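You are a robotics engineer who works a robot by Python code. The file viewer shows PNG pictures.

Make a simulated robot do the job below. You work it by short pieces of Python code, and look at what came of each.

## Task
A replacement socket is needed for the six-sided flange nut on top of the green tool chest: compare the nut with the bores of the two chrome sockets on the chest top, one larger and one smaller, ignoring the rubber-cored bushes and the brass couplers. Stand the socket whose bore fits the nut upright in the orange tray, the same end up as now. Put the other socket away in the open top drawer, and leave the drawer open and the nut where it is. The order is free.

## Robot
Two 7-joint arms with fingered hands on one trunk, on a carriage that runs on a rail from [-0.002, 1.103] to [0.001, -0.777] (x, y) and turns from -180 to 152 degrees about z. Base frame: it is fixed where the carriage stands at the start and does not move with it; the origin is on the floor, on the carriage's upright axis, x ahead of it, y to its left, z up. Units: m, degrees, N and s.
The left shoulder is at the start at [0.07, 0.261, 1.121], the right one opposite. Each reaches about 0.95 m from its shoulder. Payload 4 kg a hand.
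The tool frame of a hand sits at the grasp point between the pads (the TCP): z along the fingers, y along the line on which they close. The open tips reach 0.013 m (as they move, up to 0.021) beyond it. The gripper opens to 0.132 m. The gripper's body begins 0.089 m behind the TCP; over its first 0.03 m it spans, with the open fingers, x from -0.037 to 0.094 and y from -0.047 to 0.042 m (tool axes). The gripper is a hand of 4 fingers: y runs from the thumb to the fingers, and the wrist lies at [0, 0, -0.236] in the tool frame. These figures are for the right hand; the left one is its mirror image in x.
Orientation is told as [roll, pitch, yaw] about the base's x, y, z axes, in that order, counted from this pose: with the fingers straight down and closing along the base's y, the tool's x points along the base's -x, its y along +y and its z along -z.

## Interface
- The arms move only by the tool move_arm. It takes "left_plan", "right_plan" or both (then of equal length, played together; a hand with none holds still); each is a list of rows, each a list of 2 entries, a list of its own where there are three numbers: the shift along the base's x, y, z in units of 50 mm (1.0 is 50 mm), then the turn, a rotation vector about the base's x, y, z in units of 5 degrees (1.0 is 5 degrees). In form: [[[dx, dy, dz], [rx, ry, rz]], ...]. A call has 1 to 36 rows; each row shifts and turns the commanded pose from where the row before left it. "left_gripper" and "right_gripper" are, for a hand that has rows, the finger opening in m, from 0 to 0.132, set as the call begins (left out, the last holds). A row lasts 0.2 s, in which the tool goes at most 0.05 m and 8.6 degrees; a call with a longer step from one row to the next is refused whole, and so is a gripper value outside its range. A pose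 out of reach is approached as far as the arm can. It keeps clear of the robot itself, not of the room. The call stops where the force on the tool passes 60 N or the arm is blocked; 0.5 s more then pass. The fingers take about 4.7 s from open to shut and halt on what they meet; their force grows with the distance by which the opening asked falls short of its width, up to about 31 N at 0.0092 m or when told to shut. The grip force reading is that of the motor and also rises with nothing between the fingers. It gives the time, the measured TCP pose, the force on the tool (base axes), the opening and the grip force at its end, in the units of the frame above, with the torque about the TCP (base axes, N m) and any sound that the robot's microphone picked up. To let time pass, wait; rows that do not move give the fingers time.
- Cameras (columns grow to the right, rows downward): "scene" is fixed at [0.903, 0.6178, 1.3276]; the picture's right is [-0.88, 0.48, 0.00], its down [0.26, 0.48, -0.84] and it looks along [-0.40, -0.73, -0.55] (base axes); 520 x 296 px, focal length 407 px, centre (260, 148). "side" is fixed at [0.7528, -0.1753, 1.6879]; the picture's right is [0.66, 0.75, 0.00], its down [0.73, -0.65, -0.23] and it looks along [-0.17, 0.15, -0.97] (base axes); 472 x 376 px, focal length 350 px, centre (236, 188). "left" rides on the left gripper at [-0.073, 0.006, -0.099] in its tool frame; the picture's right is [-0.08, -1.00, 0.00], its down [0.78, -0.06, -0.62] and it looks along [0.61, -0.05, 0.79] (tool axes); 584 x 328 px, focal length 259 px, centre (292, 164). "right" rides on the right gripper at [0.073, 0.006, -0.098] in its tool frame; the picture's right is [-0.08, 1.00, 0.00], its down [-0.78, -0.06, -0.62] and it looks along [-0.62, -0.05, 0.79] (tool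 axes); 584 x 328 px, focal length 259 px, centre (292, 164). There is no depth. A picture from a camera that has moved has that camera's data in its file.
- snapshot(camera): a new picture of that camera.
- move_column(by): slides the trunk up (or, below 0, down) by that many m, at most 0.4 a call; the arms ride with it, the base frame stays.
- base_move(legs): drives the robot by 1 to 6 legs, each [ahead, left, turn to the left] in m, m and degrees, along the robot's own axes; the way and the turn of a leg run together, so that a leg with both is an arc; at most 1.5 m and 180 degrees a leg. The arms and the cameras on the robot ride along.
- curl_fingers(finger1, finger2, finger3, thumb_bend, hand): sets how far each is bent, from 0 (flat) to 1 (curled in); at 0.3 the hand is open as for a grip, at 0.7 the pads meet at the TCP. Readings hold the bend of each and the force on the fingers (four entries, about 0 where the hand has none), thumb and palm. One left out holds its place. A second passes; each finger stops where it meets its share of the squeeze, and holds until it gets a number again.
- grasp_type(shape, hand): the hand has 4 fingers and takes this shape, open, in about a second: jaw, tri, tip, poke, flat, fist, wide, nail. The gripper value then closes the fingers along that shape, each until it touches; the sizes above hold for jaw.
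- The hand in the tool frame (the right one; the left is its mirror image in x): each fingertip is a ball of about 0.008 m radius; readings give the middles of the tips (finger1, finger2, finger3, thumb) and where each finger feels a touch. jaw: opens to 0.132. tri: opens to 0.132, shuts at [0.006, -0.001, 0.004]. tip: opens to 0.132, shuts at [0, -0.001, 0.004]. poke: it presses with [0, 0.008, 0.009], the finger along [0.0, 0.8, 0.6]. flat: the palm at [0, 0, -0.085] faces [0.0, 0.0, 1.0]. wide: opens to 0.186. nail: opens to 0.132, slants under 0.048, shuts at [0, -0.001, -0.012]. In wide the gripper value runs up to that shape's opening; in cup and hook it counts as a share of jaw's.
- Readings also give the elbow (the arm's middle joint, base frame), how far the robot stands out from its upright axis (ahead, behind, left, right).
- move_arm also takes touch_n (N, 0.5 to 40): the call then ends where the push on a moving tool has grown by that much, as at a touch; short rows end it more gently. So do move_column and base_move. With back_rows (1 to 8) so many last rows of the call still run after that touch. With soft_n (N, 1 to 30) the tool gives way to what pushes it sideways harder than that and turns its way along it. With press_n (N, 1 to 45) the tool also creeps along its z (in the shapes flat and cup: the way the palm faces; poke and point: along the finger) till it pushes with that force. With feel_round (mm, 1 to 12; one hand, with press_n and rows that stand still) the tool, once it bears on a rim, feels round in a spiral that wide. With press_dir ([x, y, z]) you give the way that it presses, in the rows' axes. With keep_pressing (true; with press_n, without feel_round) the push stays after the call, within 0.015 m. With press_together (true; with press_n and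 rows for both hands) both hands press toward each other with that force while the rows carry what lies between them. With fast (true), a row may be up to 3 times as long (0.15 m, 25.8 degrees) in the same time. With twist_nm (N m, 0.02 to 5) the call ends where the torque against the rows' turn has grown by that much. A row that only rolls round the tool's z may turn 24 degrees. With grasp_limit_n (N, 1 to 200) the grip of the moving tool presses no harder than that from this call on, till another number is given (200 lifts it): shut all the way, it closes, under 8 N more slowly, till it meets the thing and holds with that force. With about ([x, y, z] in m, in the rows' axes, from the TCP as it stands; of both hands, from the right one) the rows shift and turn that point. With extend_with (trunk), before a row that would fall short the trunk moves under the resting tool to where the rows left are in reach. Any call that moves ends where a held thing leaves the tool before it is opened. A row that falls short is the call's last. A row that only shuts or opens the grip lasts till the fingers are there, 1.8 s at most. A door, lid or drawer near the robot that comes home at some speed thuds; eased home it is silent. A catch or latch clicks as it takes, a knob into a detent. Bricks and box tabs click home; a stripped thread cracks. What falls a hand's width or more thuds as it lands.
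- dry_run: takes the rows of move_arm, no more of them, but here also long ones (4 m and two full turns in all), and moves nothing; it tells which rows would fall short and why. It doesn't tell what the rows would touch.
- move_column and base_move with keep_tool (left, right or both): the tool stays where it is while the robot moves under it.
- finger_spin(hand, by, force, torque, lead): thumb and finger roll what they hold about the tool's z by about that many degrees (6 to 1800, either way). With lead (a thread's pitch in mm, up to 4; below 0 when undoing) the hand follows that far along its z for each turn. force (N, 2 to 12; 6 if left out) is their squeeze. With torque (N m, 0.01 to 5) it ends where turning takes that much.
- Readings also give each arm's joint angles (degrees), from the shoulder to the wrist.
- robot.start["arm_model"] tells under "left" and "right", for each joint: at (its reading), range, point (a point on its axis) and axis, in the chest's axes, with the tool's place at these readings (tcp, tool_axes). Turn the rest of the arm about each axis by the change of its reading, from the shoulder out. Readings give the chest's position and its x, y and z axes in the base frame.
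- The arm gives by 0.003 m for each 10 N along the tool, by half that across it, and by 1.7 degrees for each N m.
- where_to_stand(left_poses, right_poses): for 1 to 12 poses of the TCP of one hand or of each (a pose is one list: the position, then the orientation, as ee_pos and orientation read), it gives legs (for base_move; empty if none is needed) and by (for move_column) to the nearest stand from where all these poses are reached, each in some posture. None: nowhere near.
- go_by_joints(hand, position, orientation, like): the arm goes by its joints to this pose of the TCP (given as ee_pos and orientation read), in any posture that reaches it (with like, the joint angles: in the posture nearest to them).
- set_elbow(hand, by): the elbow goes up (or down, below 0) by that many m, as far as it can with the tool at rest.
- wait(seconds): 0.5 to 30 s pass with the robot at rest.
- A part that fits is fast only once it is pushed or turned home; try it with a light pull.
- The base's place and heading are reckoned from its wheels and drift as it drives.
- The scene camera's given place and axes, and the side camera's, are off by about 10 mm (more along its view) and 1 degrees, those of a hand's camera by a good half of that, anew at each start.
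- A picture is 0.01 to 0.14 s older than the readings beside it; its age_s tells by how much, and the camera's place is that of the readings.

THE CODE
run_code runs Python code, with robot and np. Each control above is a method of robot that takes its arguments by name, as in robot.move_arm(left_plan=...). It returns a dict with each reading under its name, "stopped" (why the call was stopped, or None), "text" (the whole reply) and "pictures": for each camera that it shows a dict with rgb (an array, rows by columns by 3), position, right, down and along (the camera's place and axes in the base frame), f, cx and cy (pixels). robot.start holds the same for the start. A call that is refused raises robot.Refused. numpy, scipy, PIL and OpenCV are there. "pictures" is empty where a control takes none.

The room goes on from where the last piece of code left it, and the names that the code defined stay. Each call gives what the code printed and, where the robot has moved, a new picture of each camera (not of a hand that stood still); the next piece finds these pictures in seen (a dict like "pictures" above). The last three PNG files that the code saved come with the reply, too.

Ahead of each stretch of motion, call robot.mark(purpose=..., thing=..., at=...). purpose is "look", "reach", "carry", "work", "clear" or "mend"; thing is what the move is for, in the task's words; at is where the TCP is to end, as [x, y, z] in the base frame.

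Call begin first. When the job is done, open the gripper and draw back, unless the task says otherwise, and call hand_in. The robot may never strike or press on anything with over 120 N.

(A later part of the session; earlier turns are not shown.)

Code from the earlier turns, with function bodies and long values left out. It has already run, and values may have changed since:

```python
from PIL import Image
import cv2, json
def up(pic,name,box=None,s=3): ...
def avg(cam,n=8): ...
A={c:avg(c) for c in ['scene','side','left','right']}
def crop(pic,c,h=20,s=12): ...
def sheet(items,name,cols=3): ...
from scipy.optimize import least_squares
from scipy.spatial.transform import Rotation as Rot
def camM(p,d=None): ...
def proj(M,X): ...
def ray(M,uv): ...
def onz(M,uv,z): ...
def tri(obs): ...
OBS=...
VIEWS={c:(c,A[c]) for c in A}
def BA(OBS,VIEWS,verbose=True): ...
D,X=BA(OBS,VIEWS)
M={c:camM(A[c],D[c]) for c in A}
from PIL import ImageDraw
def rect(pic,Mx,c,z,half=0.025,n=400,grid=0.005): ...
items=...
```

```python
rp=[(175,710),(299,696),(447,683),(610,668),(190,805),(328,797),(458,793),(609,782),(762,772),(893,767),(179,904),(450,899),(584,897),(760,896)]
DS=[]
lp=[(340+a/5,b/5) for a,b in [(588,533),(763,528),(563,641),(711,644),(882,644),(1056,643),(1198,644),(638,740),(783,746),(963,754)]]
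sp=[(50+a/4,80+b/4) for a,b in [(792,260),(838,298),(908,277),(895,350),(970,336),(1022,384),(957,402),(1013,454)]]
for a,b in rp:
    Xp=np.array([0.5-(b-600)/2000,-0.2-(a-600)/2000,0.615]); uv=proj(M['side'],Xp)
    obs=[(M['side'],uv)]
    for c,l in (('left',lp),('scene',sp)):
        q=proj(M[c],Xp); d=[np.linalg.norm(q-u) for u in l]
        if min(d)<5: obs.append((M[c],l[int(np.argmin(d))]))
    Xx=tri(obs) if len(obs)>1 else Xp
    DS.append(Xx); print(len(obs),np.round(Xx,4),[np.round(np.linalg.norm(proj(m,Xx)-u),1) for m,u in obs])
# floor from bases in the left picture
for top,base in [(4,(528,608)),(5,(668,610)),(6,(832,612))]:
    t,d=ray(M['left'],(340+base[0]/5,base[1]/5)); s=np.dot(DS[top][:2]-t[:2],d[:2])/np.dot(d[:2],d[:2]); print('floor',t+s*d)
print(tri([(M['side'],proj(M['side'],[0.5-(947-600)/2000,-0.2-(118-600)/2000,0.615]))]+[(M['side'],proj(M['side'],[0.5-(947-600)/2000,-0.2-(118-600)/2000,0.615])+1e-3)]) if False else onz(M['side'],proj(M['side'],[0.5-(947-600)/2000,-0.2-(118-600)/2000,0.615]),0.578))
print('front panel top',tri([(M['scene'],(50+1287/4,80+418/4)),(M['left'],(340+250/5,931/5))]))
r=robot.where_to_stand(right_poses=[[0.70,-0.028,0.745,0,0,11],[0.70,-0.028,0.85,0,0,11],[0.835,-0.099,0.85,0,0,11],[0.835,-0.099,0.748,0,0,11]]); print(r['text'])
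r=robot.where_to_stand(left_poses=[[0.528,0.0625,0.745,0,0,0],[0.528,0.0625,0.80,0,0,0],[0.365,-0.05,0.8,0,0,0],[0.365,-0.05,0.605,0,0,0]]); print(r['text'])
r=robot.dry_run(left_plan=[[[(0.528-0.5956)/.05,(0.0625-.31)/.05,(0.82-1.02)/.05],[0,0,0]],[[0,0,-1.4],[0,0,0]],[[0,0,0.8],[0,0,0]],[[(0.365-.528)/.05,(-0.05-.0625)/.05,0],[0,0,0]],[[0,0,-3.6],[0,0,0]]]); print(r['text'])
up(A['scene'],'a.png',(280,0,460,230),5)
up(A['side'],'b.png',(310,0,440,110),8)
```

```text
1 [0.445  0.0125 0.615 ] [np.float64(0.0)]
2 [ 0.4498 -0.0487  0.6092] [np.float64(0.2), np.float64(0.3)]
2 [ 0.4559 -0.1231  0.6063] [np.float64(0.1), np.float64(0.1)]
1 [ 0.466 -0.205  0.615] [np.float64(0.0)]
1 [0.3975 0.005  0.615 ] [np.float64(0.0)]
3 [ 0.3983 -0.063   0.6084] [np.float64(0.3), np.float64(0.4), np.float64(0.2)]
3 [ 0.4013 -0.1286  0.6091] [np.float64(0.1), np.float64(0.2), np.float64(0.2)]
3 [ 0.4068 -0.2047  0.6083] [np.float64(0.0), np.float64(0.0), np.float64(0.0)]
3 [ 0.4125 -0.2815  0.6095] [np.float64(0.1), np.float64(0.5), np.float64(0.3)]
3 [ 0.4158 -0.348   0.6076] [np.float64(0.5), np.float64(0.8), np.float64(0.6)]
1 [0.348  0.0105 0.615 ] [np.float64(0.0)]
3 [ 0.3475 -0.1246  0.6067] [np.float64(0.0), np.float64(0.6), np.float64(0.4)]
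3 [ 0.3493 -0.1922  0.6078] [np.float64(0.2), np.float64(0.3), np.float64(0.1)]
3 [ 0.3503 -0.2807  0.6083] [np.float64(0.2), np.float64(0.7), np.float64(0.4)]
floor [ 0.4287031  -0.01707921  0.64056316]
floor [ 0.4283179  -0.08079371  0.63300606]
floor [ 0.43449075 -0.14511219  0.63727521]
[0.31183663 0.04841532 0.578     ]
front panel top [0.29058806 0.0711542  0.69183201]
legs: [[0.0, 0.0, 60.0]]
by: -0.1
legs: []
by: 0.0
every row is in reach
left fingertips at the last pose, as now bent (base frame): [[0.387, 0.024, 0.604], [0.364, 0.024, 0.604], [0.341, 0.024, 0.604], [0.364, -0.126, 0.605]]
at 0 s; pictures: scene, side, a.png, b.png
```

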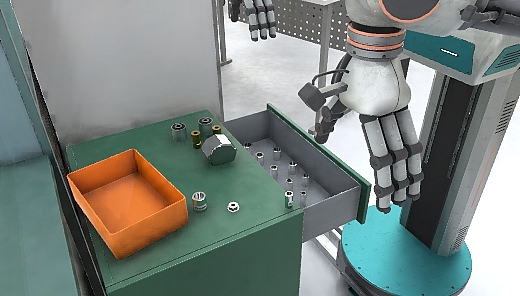

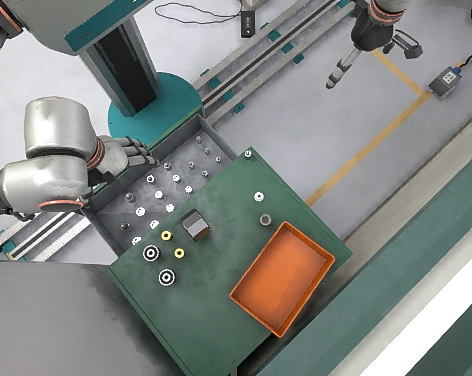

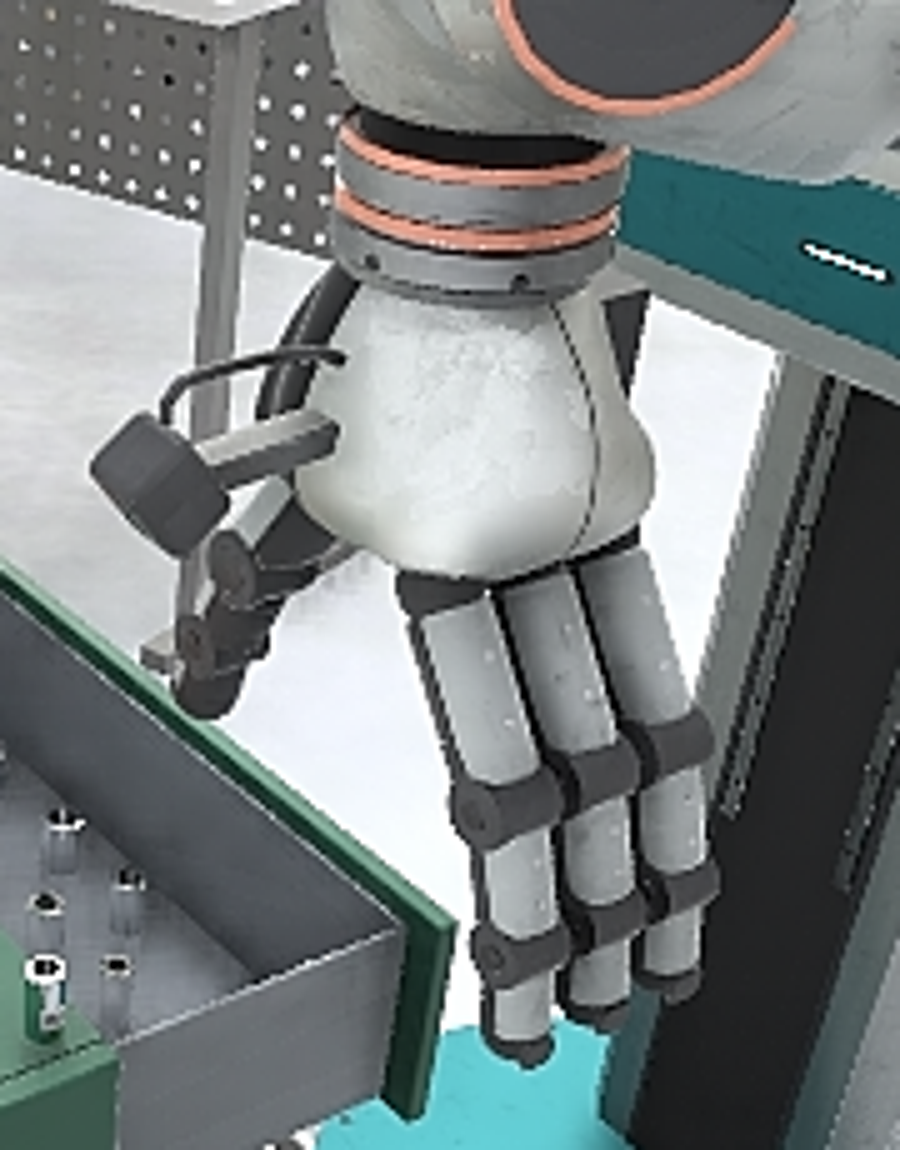

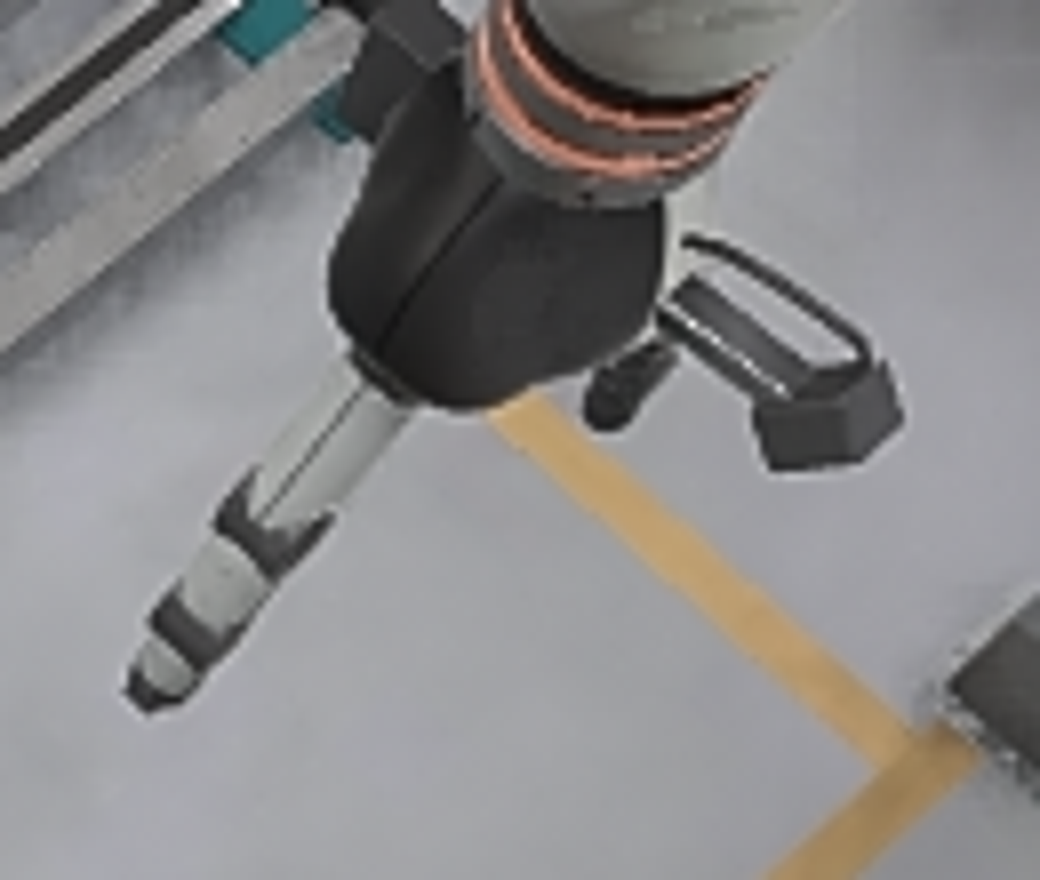

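```python
ST=dict(robot.start)
def upd(r):
    for k,v in r.items():
        if k!='pictures': ST[k]=v
    return r
def show(r,h):
    print('stopped',r['stopped'])
    for k in ['clock',h+'_ee_pos',h+'_orientation',h+'_contact_force',h+'_grip_width',h+'_gripper_force',h+'_finger forces',h+'_fingertips',h+'_joint angles',h+'_elbow','chest position']:
        print(k,r.get(k))
def ease(n):
    t=np.arange(n+1)/n; return (1-np.cos(np.pi*t))/2
def bez(pts,n):
    pts=np.array(pts,float); u=np.linspace(0,1,400)
    Q=np.repeat(pts[None],400,0)
    while Q.shape[1]>1: Q=Q[:,:-1]*(1-u)[:,None,None]+Q[:,1:]*u[:,None,None]
    Q=Q[:,0]; s=np.r_[0,np.cumsum(np.linalg.norm(np.diff(Q,axis=0),axis=1))]
    e=ease(n)*s[-1]
    return np.stack([np.interp(e,s,Q[:,i]) for i in range(3)],1)
def rows(Pp,rot=(0,0,0)):
    n=len(Pp)-1; de=np.diff(ease(n))
    return [[(np.diff(Pp,axis=0)[i]/0.05).tolist(),(np.array(rot,float)*de[i]/5).tolist()] for i in range(n)]
Z=[[0,0,0],[0,0,0]]
p0=np.array(ST['left_ee_pos']); g=np.array([0.528,0.0635,0.805])
robot.mark(purpose='reach',thing='smaller chrome socket',at=[0.528,0.0635,0.754])
r=upd(robot.move_arm(left_plan=rows(bez([p0,g+[0,0,0.11],g],15)),left_gripper=0.05)); print(r['text'])
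```

```text
clock: 3.4
left_ee_pos: [0.5268, 0.065, 0.8038]
left_orientation: [0.0, 0.0, 0.1]
left_contact_force: [0.0, -0.2, -1.0]
left_torque: [0.02, -0.03, -0.02]
left_grip_width: 0.0501
left_gripper_force: 0.1
left_shape: jaw
left_bend: [0.55, 0.55, 0.55, 0.55]
left_finger forces: [0.0, 0.0, 0.1, 0.1, 0.0, 0.0]
left_fingertips: [[-0.0235, 0.0326, 0.0054], [-0.0009, 0.0328, 0.0052], [0.0231, 0.0332, 0.0049], [0.0003, -0.0358, 0.0042]]
left_joint angles: [85.3, 22.8, -96.1, 88.4, -94.1, 82.0, -23.9]
left_elbow: [0.4232, 0.3752, 1.0864]
right_ee_pos: [0.4674, -0.2305, 1.0329]
right_orientation: [0.1, 0.0, -0.1]
right_contact_force: [0.2, 0.1, -0.1]
right_torque: [0.05, 0.01, 0.03]
right_grip_width: 0.1319
right_gripper_force: 0.0
right_shape: jaw
right_bend: [0.3, 0.3, 0.3, 0.3]
right_finger forces: [0.0, 0.1, 0.1, 0.0, 0.1, 0.1]
right_fingertips: [[0.0224, 0.0737, 0.0053], [-0.0001, 0.0746, 0.0049], [-0.0228, 0.0739, 0.0061], [-0.0003, -0.0749, 0.0036]]
right_joint angles: [111.4, 49.5, -94.3, 105.8, -73.3, 97.7, 147.0]
right_elbow: [0.3169, -0.5263, 1.2152]
left joints allow a turn about the tool's z of: [140.0, -190.0]
trunk travel left (down, up): [-0.598, 0.342]
robot x, y, heading: [0.0017, -0.0036, -0.1]
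stands out: [0.633, 0.219, 1.313, 0.987]
chest position: [0.0008, -0.0001, 1.1205]
chest axes: [[1.0, 0.0, 0.0], [0.0, 1.0, 0.0], [0.0, 0.0, 1.0]]
at 3 s; pictures: scene, left, side
```

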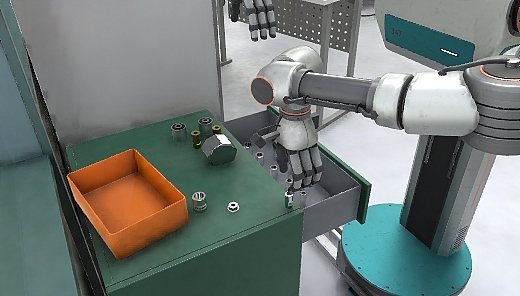

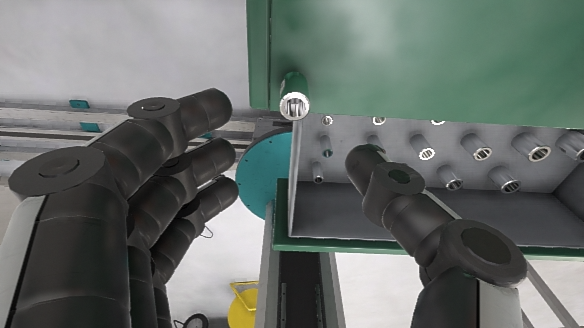

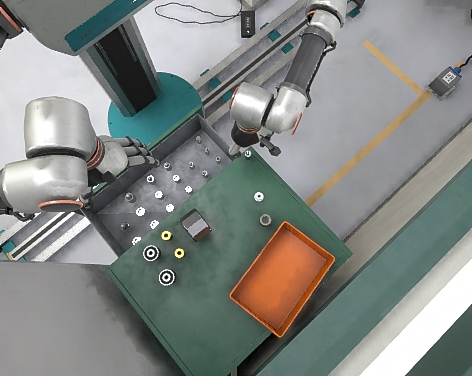

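```python
L1=avg('left',6); S1=avg('scene',6)
ML1=camM(L1,D['left'])
def toolR(o): return Rot.from_euler('xyz',o,degrees=True).as_matrix()@np.diag([-1,1,-1.])
def tipsW(h): return np.array(ST[h+'_ee_pos'])+np.array(ST[h+'_fingertips'])@toolR(ST[h+'_orientation']).T
def overlay(pic,Mx,box,s,name,pts=(),balls=(),circs=()):
    im=Image.fromarray(np.clip(np.asarray(pic['rgb']),0,255).astype('uint8')).crop(box)
    im=im.resize((im.width*s,im.height*s),Image.BICUBIC); d=ImageDraw.Draw(im)
    T=lambda X:(proj(Mx,X)-np.array(box[:2]))*s
    for p in pts:
        u=T(p); d.ellipse((u[0]-2,u[1]-2,u[0]+2,u[1]+2),fill=(255,0,0))
    for p,rad in balls:
        v=p-Mx[1]; v/=np.linalg.norm(v); a=np.cross(v,[1,0.3,0.1]); a/=np.linalg.norm(a); b=np.cross(v,a)
        d.line([tuple(T(p+rad*(np.cos(t)*a+np.sin(t)*b))) for t in np.linspace(0,2*np.pi,40)],fill=(255,255,0))
    for p,rad in circs:
        d.line([tuple(T(np.array(p)+rad*np.array([np.cos(t),np.sin(t),0]))) for t in np.linspace(0,2*np.pi,40)],fill=(255,0,255))
    im.save(name)
overlay(L1,ML1,(160,50,420,260),5,'a.png',pts=[X['S'],X['c1'],X['d1']]+DS,balls=[(p,0.008) for p in tipsW('left')],circs=[(X['S'],0.00875),([*X['S'][:2],0.7186],0.00875)])
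overlay(S1,M['scene'],(250,130,350,230),10,'b.png',pts=[X['S']],balls=[(p,0.008) for p in tipsW('left')])
print(proj(ML1,X['S']),proj(ML1,X['c1']),proj(ML1,X['d1']),L1['position'])
```

```text
[295.72427046 104.08769488] [251.98880866 105.57519603] [289.93193069 234.61340065] [0.5985 0.0703 0.9018]
at 3 s; pictures: a.png, b.png
```

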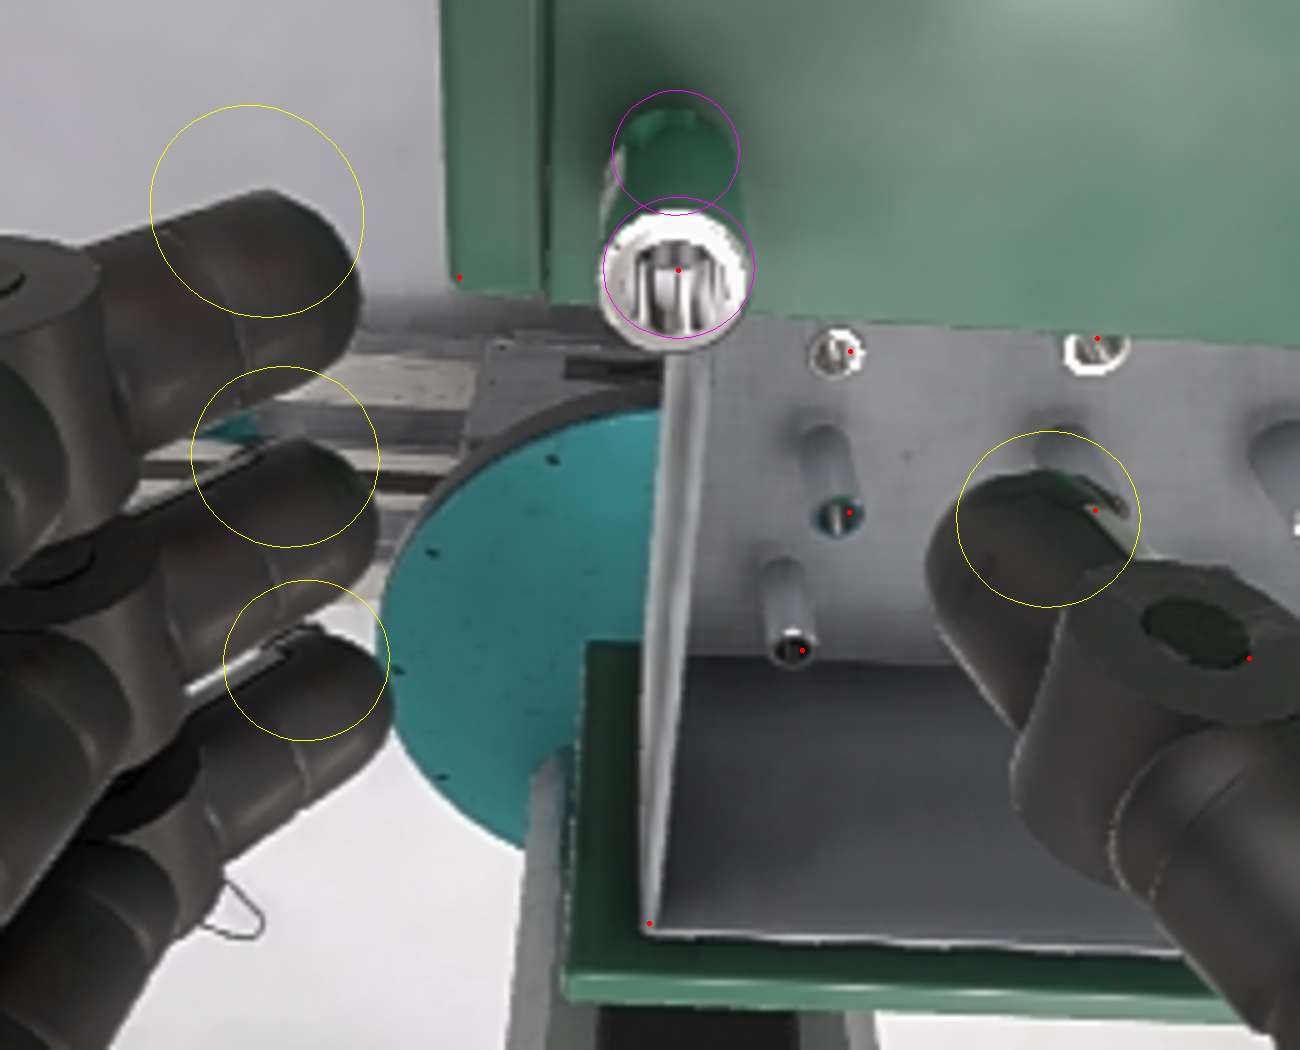

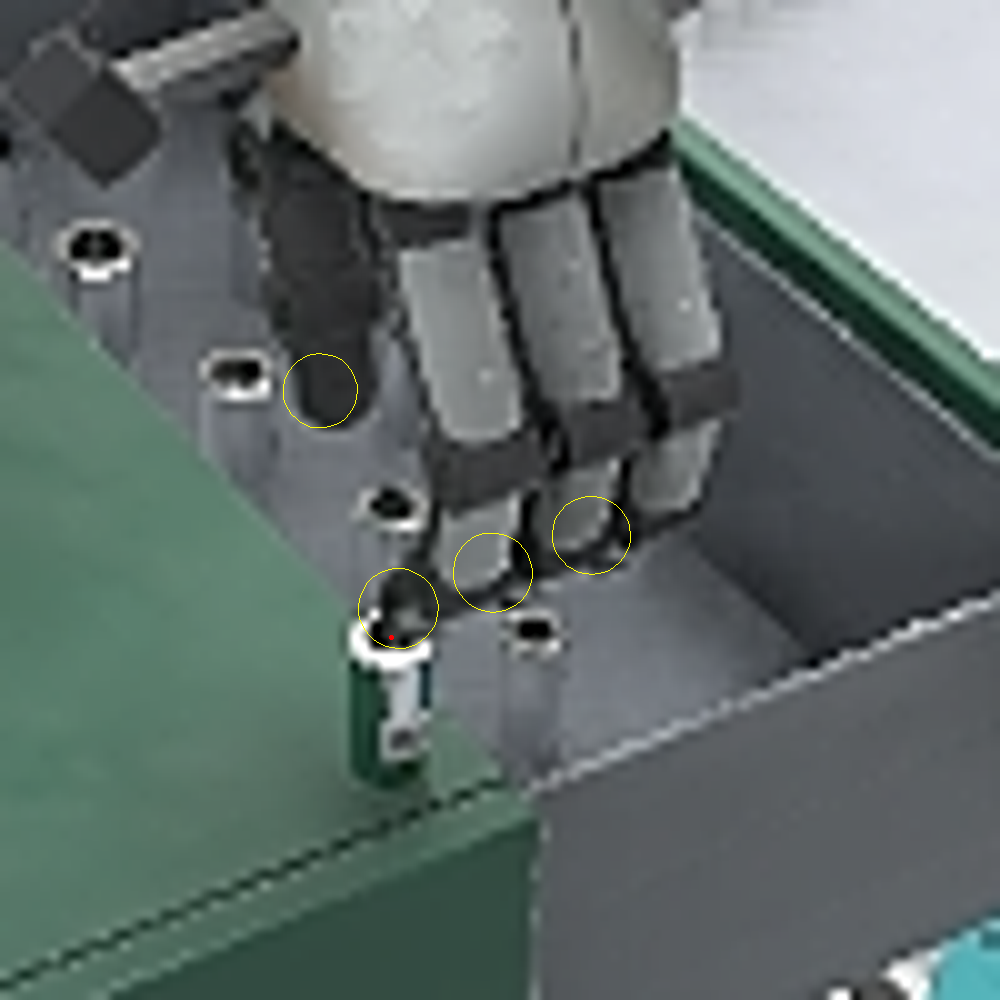

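```python
VIEWS['l1']=('left',L1)
OBS['S']['l1']=(294.8,106.0); OBS['c1']['l1']=(250.4,107.6); OBS['d1']['l1']=(290.2,236.4)
su=lambda i: tuple(proj(M['side'],[0.5-(rp[i][1]-600)/2000,-0.2-(rp[i][0]-600)/2000,0.615]))
OBS['s0']={'side':su(0),'l1':(160+836/5,50+353/5)}
OBS['s4']={'side':su(4),'l1':(160+838/5,50+516/5),'scene':(250+53.3,130+62.9)}
OBS['s10']={'side':su(10),'l1':(160+792/5,50+649/5)}
OBS['s6']={'side':su(6),'l1':(427,153.5),'left':lp[3],'scene':sp[6]}
del OBS['s4']['scene']
D,X=BA(OBS,VIEWS)
M={c:camM(A[c],D[c]) for c in A}
s=robot.start
tw=lambda h:np.array(s[h+'_ee_pos'])+np.array(s[h+'_fingertips'])@toolR(s[h+'_orientation']).T
overlay(A['left'],M['left'],(0,40,584,280),2,'a.png',balls=[(p,0.008) for p in tw('left')])
overlay(A['right'],M['right'],(0,40,584,280),2,'b.png',balls=[(p,0.008) for p in tw('right')])
overlay(A['scene'],M['scene'],(290,80,440,230),7,'c.png',balls=[(p,0.008) for p in tw('left')])
```

```text
cost 12.696992313314185 156
[[ 0.002   0.0014 -0.0021 -0.0113 -0.0022  0.0113]
 [ 0.0005  0.001  -0.0051  0.0059 -0.0058  0.001 ]
 [ 0.0007  0.0004  0.0091 -0.0011 -0.005   0.0063]
 [ 0.0005  0.003  -0.001  -0.0059  0.0017 -0.0024]]
L [ 0.6988 -0.0275  0.756 ] [0.0027 0.0025 0.0033]
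N [0.636  0.0081 0.7309] [0.0027 0.0026 0.0035]
S [0.5276 0.0628 0.7572] [0.0026 0.0025 0.0032]
c1 [0.5069 0.0932 0.7205] [0.0028 0.0026 0.0034]
c2 [ 0.5093 -0.441   0.7206] [0.0031 0.0036 0.0035]
c3 [ 0.9227 -0.4415  0.7203] [0.0039 0.0044 0.0035]
b1 [ 0.5639 -0.3135  0.7597] [0.0027 0.0028 0.0034]
b2 [ 0.6391 -0.3217  0.7597] [0.0028 0.0029 0.0034]
k1 [ 0.556  -0.2545  0.7664] [0.0027 0.0026 0.0033]
k2 [ 0.6143 -0.2571  0.7664] [0.0027 0.0026 0.0033]
t1 [ 0.7826 -0.2278  0.7897] [0.003  0.0029 0.0034]
t2 [0.7371 0.0011 0.7903] [0.003  0.0029 0.0035]
t3 [0.8891 0.0318 0.7897] [0.0032 0.003  0.0035]
t4 [ 0.9341 -0.199   0.7893] [0.0034 0.0031 0.0035]
d1 [0.3088 0.0517 0.685 ] [0.0036 0.0028 0.0039]
d2 [ 0.3156 -0.3979  0.6851] [0.004  0.0039 0.004 ]
df2 [ 0.3148 -0.3936  0.5808] [0.0041 0.0047 0.0057]
s0 [0.442  0.0148 0.6111] [0.0036 0.0026 0.0055]
s4 [0.3949 0.0072 0.6134] [0.0038 0.0026 0.0051]
s10 [0.3448 0.0127 0.611 ] [0.004  0.0026 0.005 ]
s6 [ 0.4012 -0.1276  0.6107] [0.0031 0.0028 0.0042]
at 3 s; pictures: a.png, b.png, c.png
```

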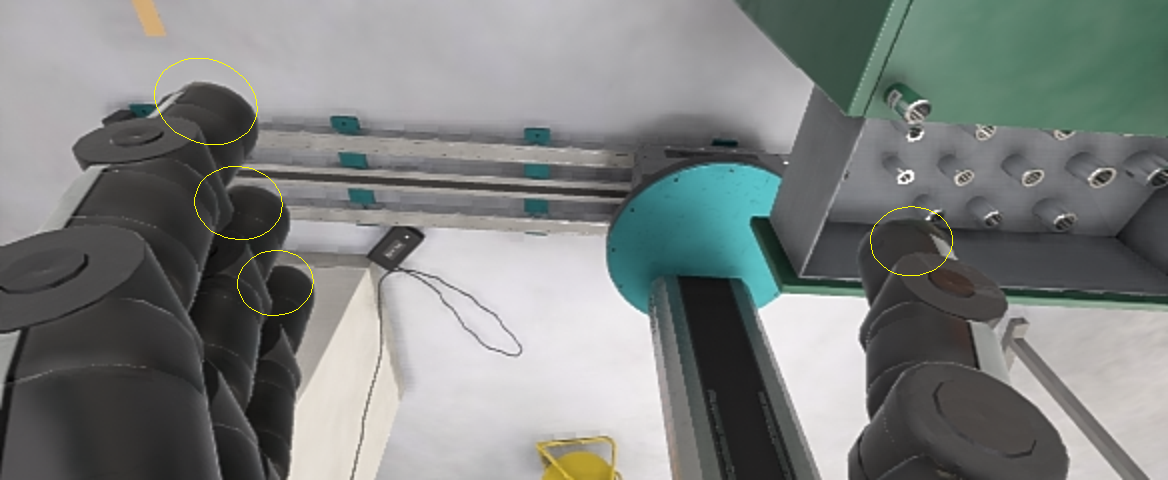

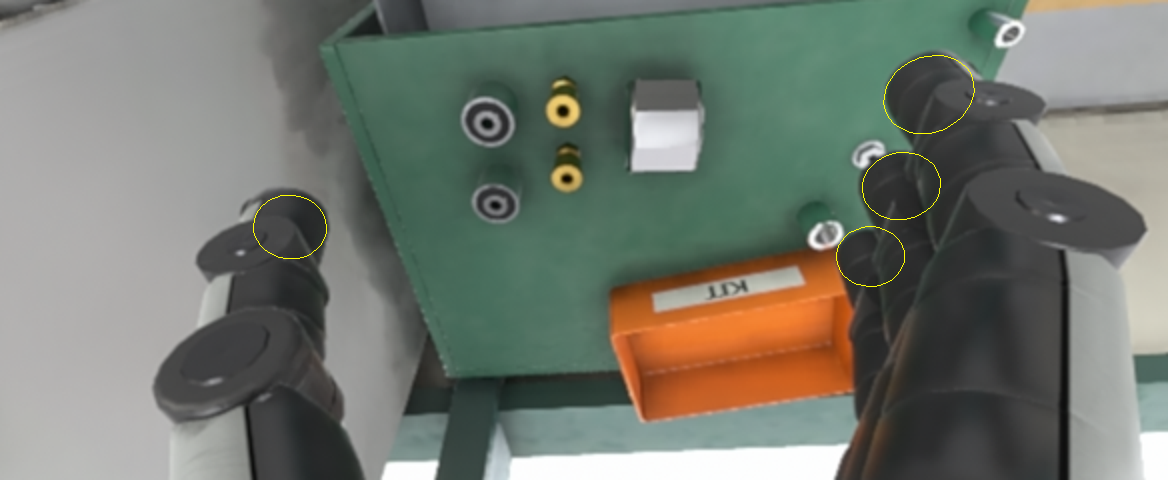

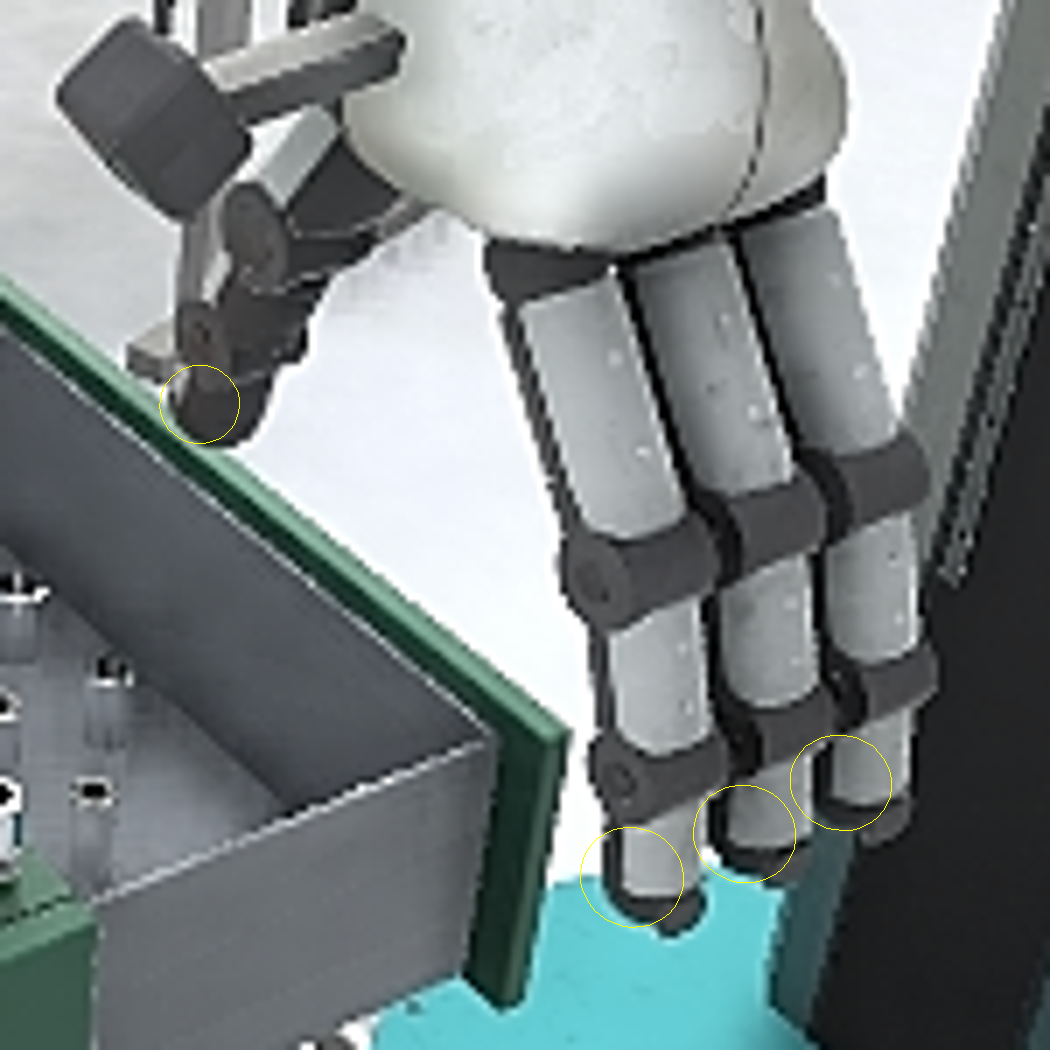

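```python
VIEWS['s1']=('scene',S1)
KN=[]
for p,sh in zip(tw('left'),[(0,12),(4,10),(0,7.5),(-2,9)]): KN.append(('left',p,proj(M['left'],p)+sh,2.0))
for p,sh in zip(tw('right'),[(1,-1.5),(0,0),(0,0),(-1,-1.5)]): KN.append(('right',p,proj(M['right'],p)+sh,2.0))
for p,u in zip(tw('left'),[(655,885),(763,836),(862,790),(215,402)]): KN.append(('scene',p,np.array(u)/7+(290,80),1.0))
KN.append(('s1',tipsW('left')[3],np.array([282.8,168.8]),1.0))
def BA(OBS,VIEWS,verbose=True):
    cams=['scene','side','left','right']; names=list(OBS)
    X0=np.array([tri([(camM(VIEWS[v][1]),uv) for v,uv in OBS[n].items()]) for n in names])
    def res(x):
        D=x[:24].reshape(4,6); X=x[24:].reshape(-1,3); r=[]
        Ms={v:camM(p,D[cams.index(c)]) for v,(c,p) in VIEWS.items()}
        for i,n in enumerate(names):
            for v,uv in OBS[n].items():
                r+=list((proj(Ms[v],X[i])-uv)/(0.8 if n[0] in 'ctd' else 0.4))
        for v,p,uv,sg in KN: r+=list((proj(Ms[v],p)-uv)/sg)
        for i,c in enumerate(cams):
            k=1 if i<2 else 0.6
            r+=list(D[i]/(k*np.array([.007,.007,.012,.012,.012,.012])))
        ix=lambda n:names.index(n)
        for a,b in [('c1','c2'),('c1','c3'),('b1','b2'),('k1','k2'),('t1','t2'),('t1','t3'),('t1','t4'),('d1','d2')]:
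            r.append((X[ix(a),2]-X[ix(b),2])/0.001)
        return np.array(r)
    s=least_squares(res,np.r_[np.zeros(24),X0.ravel()])
    D=s.x[:24].reshape(4,6); X=s.x[24:].reshape(-1,3)
    cov=np.linalg.inv(s.jac.T@s.jac); sd=np.sqrt(np.diag(cov))[24:].reshape(-1,3)
    if verbose:
        print('cost',s.cost,len(s.fun)); print(np.round(D,4))
        for n,x,e in zip(names,X,sd): print(n,np.round(x,4),np.round(e,4))
    return dict(zip(cams,D)),dict(zip(names,X))
D,X=BA(OBS,VIEWS)
M={c:camM(A[c],D[c]) for c in A}
ML1=camM(L1,D['left'])
overlay(L1,ML1,(160,50,420,260),5,'a.png',pts=[X['S'],X['c1'],X['d1']],balls=[(p,0.008) for p in tipsW('left')],circs=[(X['S'],0.0085),([*X['S'][:2],X['c1'][2]],0.0085)])
overlay(A['side'],M['side'],(60,30,420,230),4,'b.png',balls=[(p,0.008) for p in list(tw('left'))+list(tw('right'))])
for i in range(len(rp)): print(i,np.round(onz(M['side'],su(i),X['s6'][2]),4))
```

```text
cost 16.80489674488641 182
[[-0.0019 -0.0022 -0.0032 -0.0165 -0.0014  0.0142]
 [ 0.0012  0.0021 -0.0057  0.0037 -0.0043  0.0029]
 [ 0.0012 -0.003   0.0079  0.0023 -0.006   0.0097]
 [ 0.0015  0.0025  0.0002 -0.0116 -0.0019 -0.0001]]
L [ 0.7025 -0.0283  0.7558] [0.001  0.001  0.0015]
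N [0.6397 0.0076 0.7302] [0.0008 0.0012 0.0017]
S [0.5315 0.0626 0.756 ] [0.0007 0.0005 0.0011]
c1 [0.511  0.093  0.7193] [0.0009 0.0007 0.0015]
c2 [ 0.5117 -0.4419  0.7191] [0.0016 0.0019 0.0018]
c3 [ 0.9266 -0.4445  0.7192] [0.0024 0.0027 0.0018]
b1 [ 0.5667 -0.3143  0.7581] [0.0012 0.0011 0.0017]
b2 [ 0.6423 -0.3228  0.7582] [0.0013 0.0012 0.0017]
k1 [ 0.559  -0.2551  0.7649] [0.001  0.001  0.0016]
k2 [ 0.6175 -0.2579  0.765 ] [0.0011 0.001  0.0016]
t1 [ 0.7858 -0.2289  0.7901] [0.0017 0.0016 0.0018]
t2 [7.409e-01 2.000e-04 7.907e-01] [0.0016 0.0019 0.0019]
t3 [0.893  0.0302 0.7901] [0.0016 0.002  0.0019]
t4 [ 0.9377 -0.2005  0.7897] [0.0018 0.0019 0.0019]
d1 [0.3125 0.052  0.6826] [0.0022 0.0011 0.0021]
d2 [ 0.3182 -0.3982  0.6826] [0.0027 0.0027 0.0023]
df2 [ 0.3175 -0.3942  0.5781] [0.0028 0.0036 0.004 ]
s0 [0.4459 0.0146 0.6089] [0.0022 0.0009 0.0042]
s4 [0.3986 0.0071 0.611 ] [0.0025 0.0009 0.0037]
s10 [0.3484 0.0128 0.6084] [0.0028 0.0009 0.0035]
s6 [ 0.4046 -0.1279  0.6086] [0.0016 0.0014 0.0023]
0 [0.4432 0.0136 0.6086]
1 [ 0.4502 -0.0487  0.6086]
2 [ 0.4567 -0.1232  0.6086]
3 [ 0.4643 -0.2052  0.6086]
4 [0.3954 0.0061 0.6086]
5 [ 0.3994 -0.0633  0.6086]
6 [ 0.4014 -0.1287  0.6086]
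7 [ 0.4069 -0.2047  0.6086]
8 [ 0.412  -0.2816  0.6086]
9 [ 0.4145 -0.3475  0.6086]
10 [0.3456 0.0116 0.6086]
11 [ 0.3481 -0.1247  0.6086]
12 [ 0.3491 -0.1921  0.6086]
13 [ 0.3496 -0.2806  0.6086]
at 3 s; pictures: a.png, b.png
```

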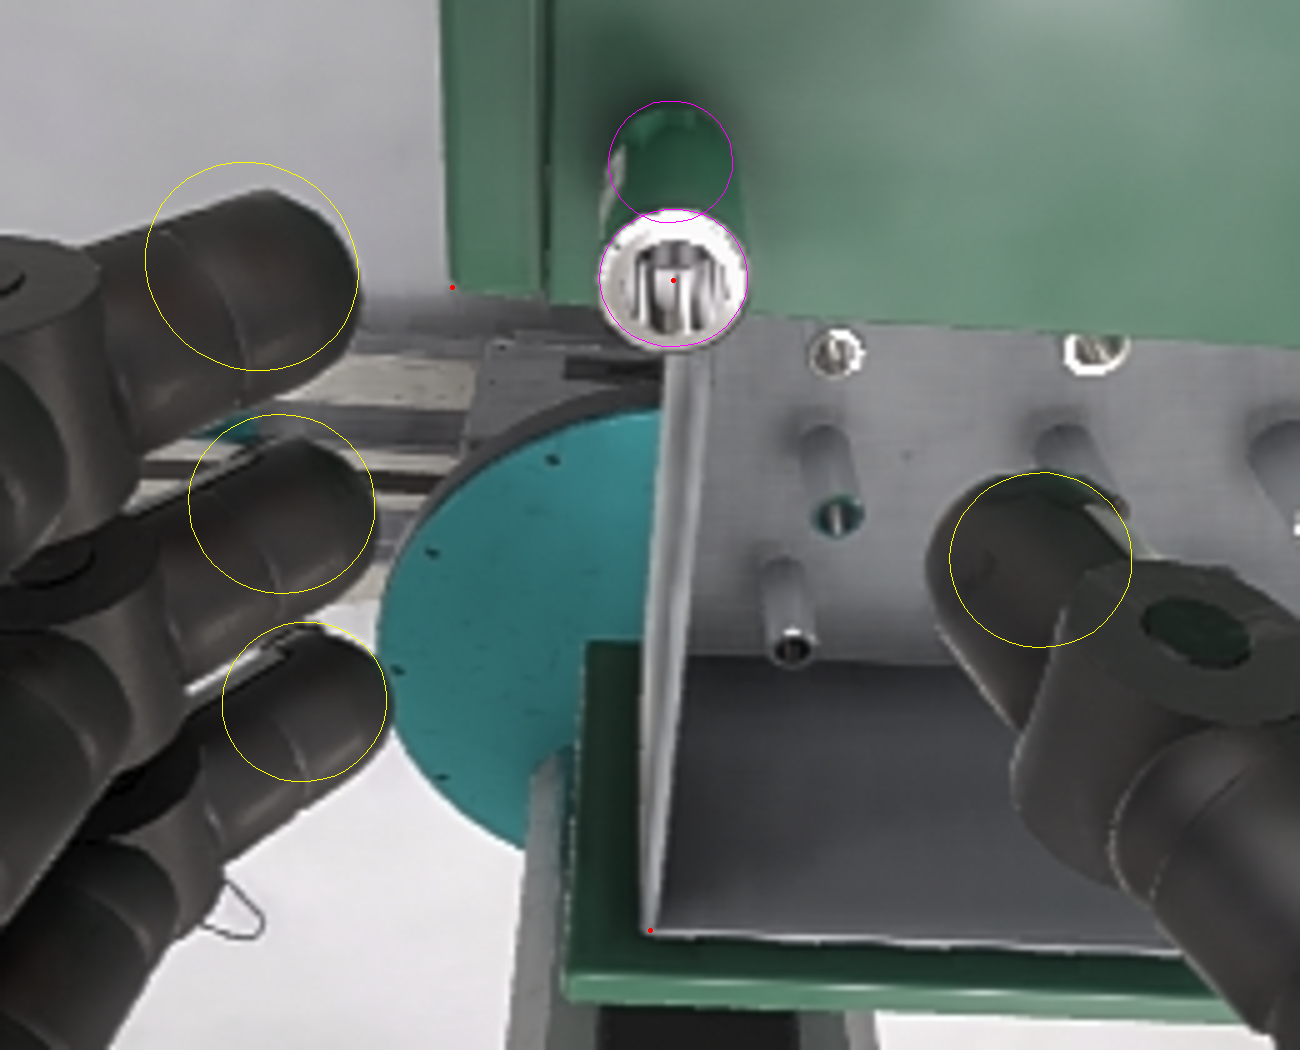

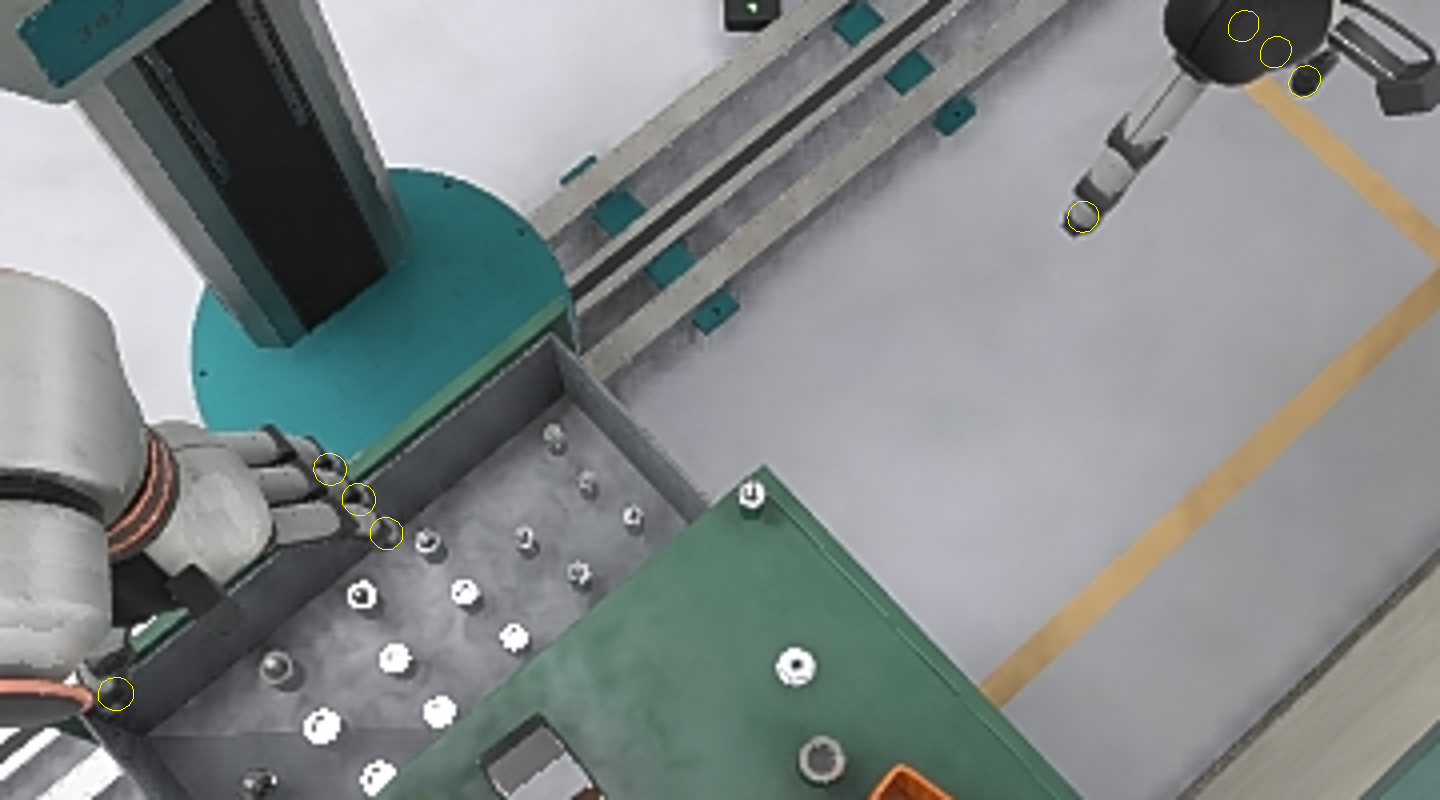

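```python
p0=np.array(ST['left_ee_pos']); g=np.array([0.532,0.0638,0.750])
r=upd(robot.move_arm(left_plan=rows(bez([p0,g+[0,0,0.035],g],6)),left_gripper=0.034)); show(r,'left')
L2=avg('left',4)
overlay(L2,camM(L2,D['left']),(160,50,420,260),5,'a.png',pts=[X['S'],X['c1'],X['d1']],balls=[(p,0.008) for p in tipsW('left')],circs=[(X['S'],0.00875),([*X['S'][:2],0.745],0.00875)])
```

```text
stopped None
clock 5.0
left_ee_pos [0.5319, 0.0628, 0.7497]
left_orientation [0.0, 0.0, 0.1]
left_contact_force [-0.2, 0.7, 0.1]
left_grip_width 0.0359
left_gripper_force 0.0
left_finger forces [0.0, 0.0, 0.0, 0.0, 0.1, 0.0]
left_fingertips [[-0.0222, 0.0254, 0.0053], [0.0002, 0.0251, 0.0055], [0.0229, 0.0256, 0.0058], [0.0011, -0.0268, 0.0028]]
left_joint angles [80.9, 21.4, -98.0, 84.4, -97.5, 78.0, -25.5]
left_elbow [0.4241, 0.3698, 1.0604]
chest position [0.0008, -0.0002, 1.1205]
at 5 s; pictures: scene, left, side, a.png
```

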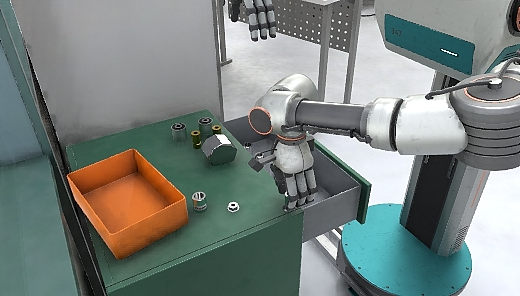

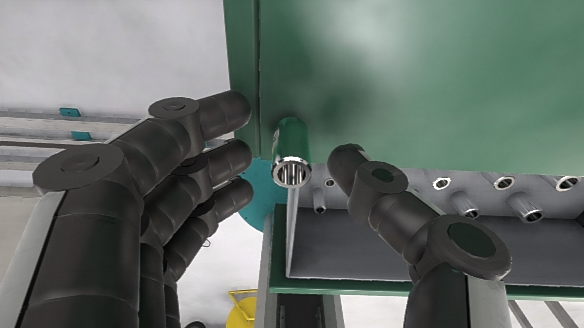

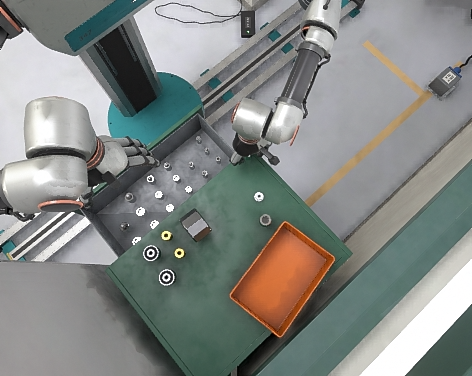

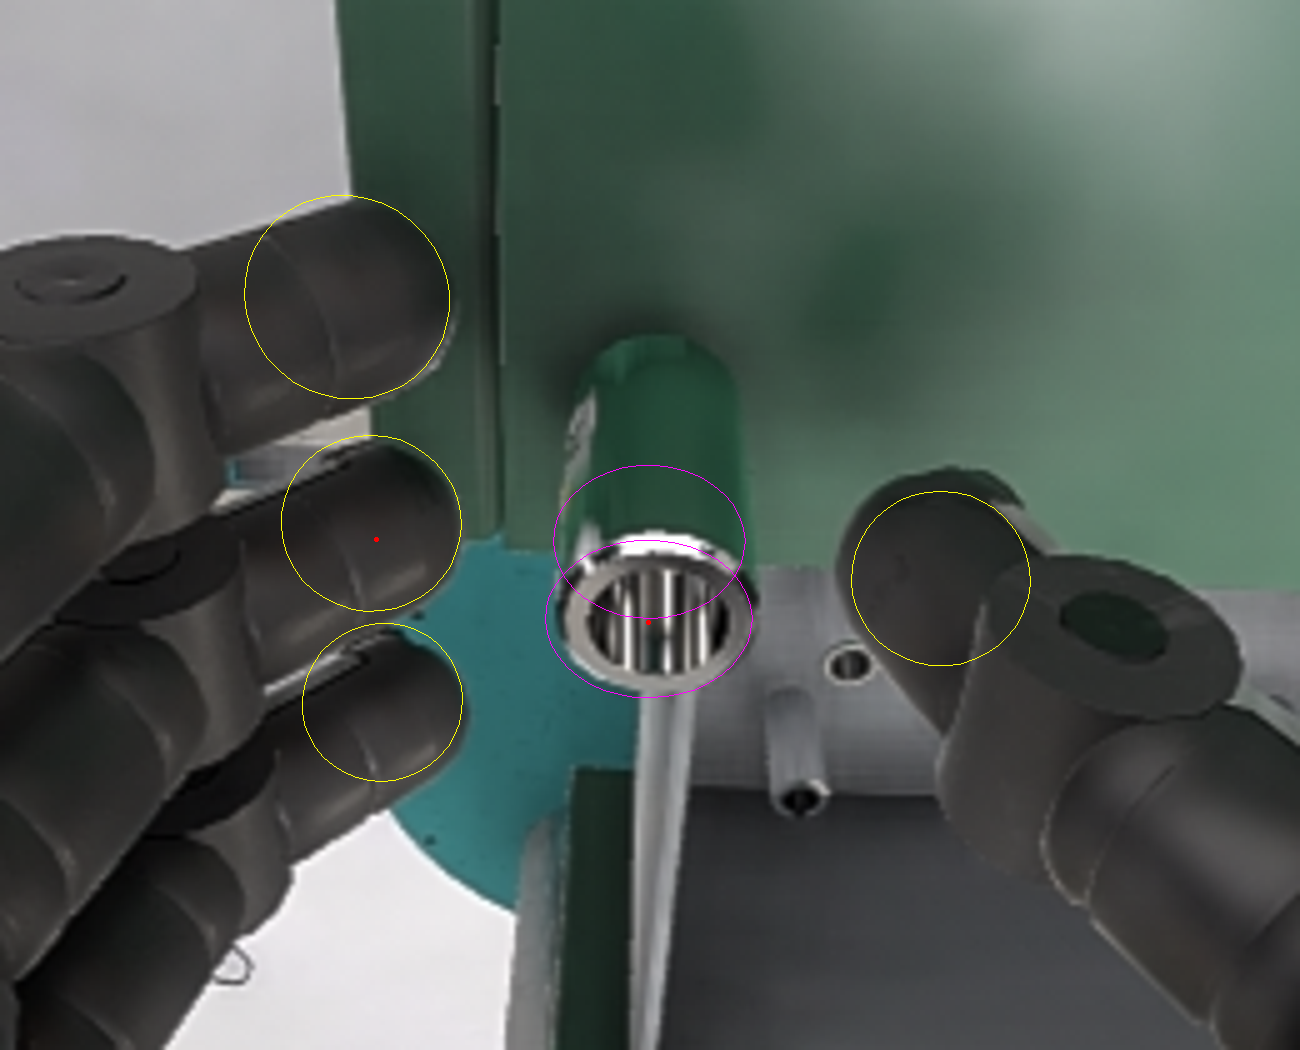

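```python
r=upd(robot.move_arm(left_plan=[Z],left_gripper=0.012,grasp_limit_n=10)); print(r['text'])
L3=avg('left',4)
overlay(L3,camM(L3,D['left']),(160,50,420,260),5,'a.png',pts=[X['S']],balls=[(p,0.008) for p in tipsW('left')],circs=[(X['S'],0.00875),([*X['S'][:2],0.7193],0.00875)])
```

```text
clock: 6.7
left_ee_pos: [0.5321, 0.0629, 0.75]
left_orientation: [0.0, 0.0, 0.1]
left_contact_force: [-0.5, 1.0, -0.6]
left_mean force: [0.08, -0.01, -0.03]
left_torque: [0.03, 0.0, 0.02]
left_grip_width: 0.0159
left_gripper_force: 8.1
left_shape: jaw
left_bend: [0.68, 0.65, 0.68, 0.65]
left_finger forces: [0.1, 3.6, 0.0, 0.0, 3.5, 0.0]
left_fingertips: [[-0.0232, 0.0117, 0.0041], [0.0008, 0.016, 0.0051], [0.0235, 0.0125, 0.0035], [-0.0007, -0.0145, 0.0017]]
left_touch: [-, [0.0007, 0.0115, 0.0046], -, [0.0011, -0.0068, 0.003]]
left_joint angles: [80.9, 21.4, -98.0, 84.5, -97.5, 78.0, -25.5]
left_elbow: [0.4241, 0.3698, 1.0604]
right_ee_pos: [0.4675, -0.2306, 1.0329]
right_orientation: [0.1, 0.0, -0.1]
right_contact_force: [0.1, 0.0, -0.5]
right_mean force: [0.08, -0.08, -0.01]
right_torque: [0.02, -0.01, -0.01]
right_grip_width: 0.1319
right_gripper_force: 0.0
right_shape: jaw
right_bend: [0.3, 0.3, 0.3, 0.3]
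right_finger forces: [0.0, 0.0, 0.1, 0.1, 0.0, 0.1]
right_fingertips: [[0.0224, 0.0737, 0.0053], [-0.0001, 0.0746, 0.0049], [-0.0228, 0.0739, 0.0061], [-0.0003, -0.0749, 0.0036]]
right_joint angles: [111.4, 49.5, -94.3, 105.8, -73.3, 97.7, 147.0]
right_elbow: [0.3169, -0.5263, 1.2152]
left joints allow a turn about the tool's z of: [140.0, -200.0]
trunk travel left (down, up): [-0.598, 0.342]
robot x, y, heading: [0.0017, -0.0036, -0.1]
stands out: [0.639, 0.219, 1.313, 0.987]
chest position: [0.0008, -0.0001, 1.1205]
chest axes: [[1.0, 0.0, 0.0], [0.0, 1.0, 0.0], [0.0, 0.0, 1.0]]
at 7 s; pictures: scene, left, side, a.png
```

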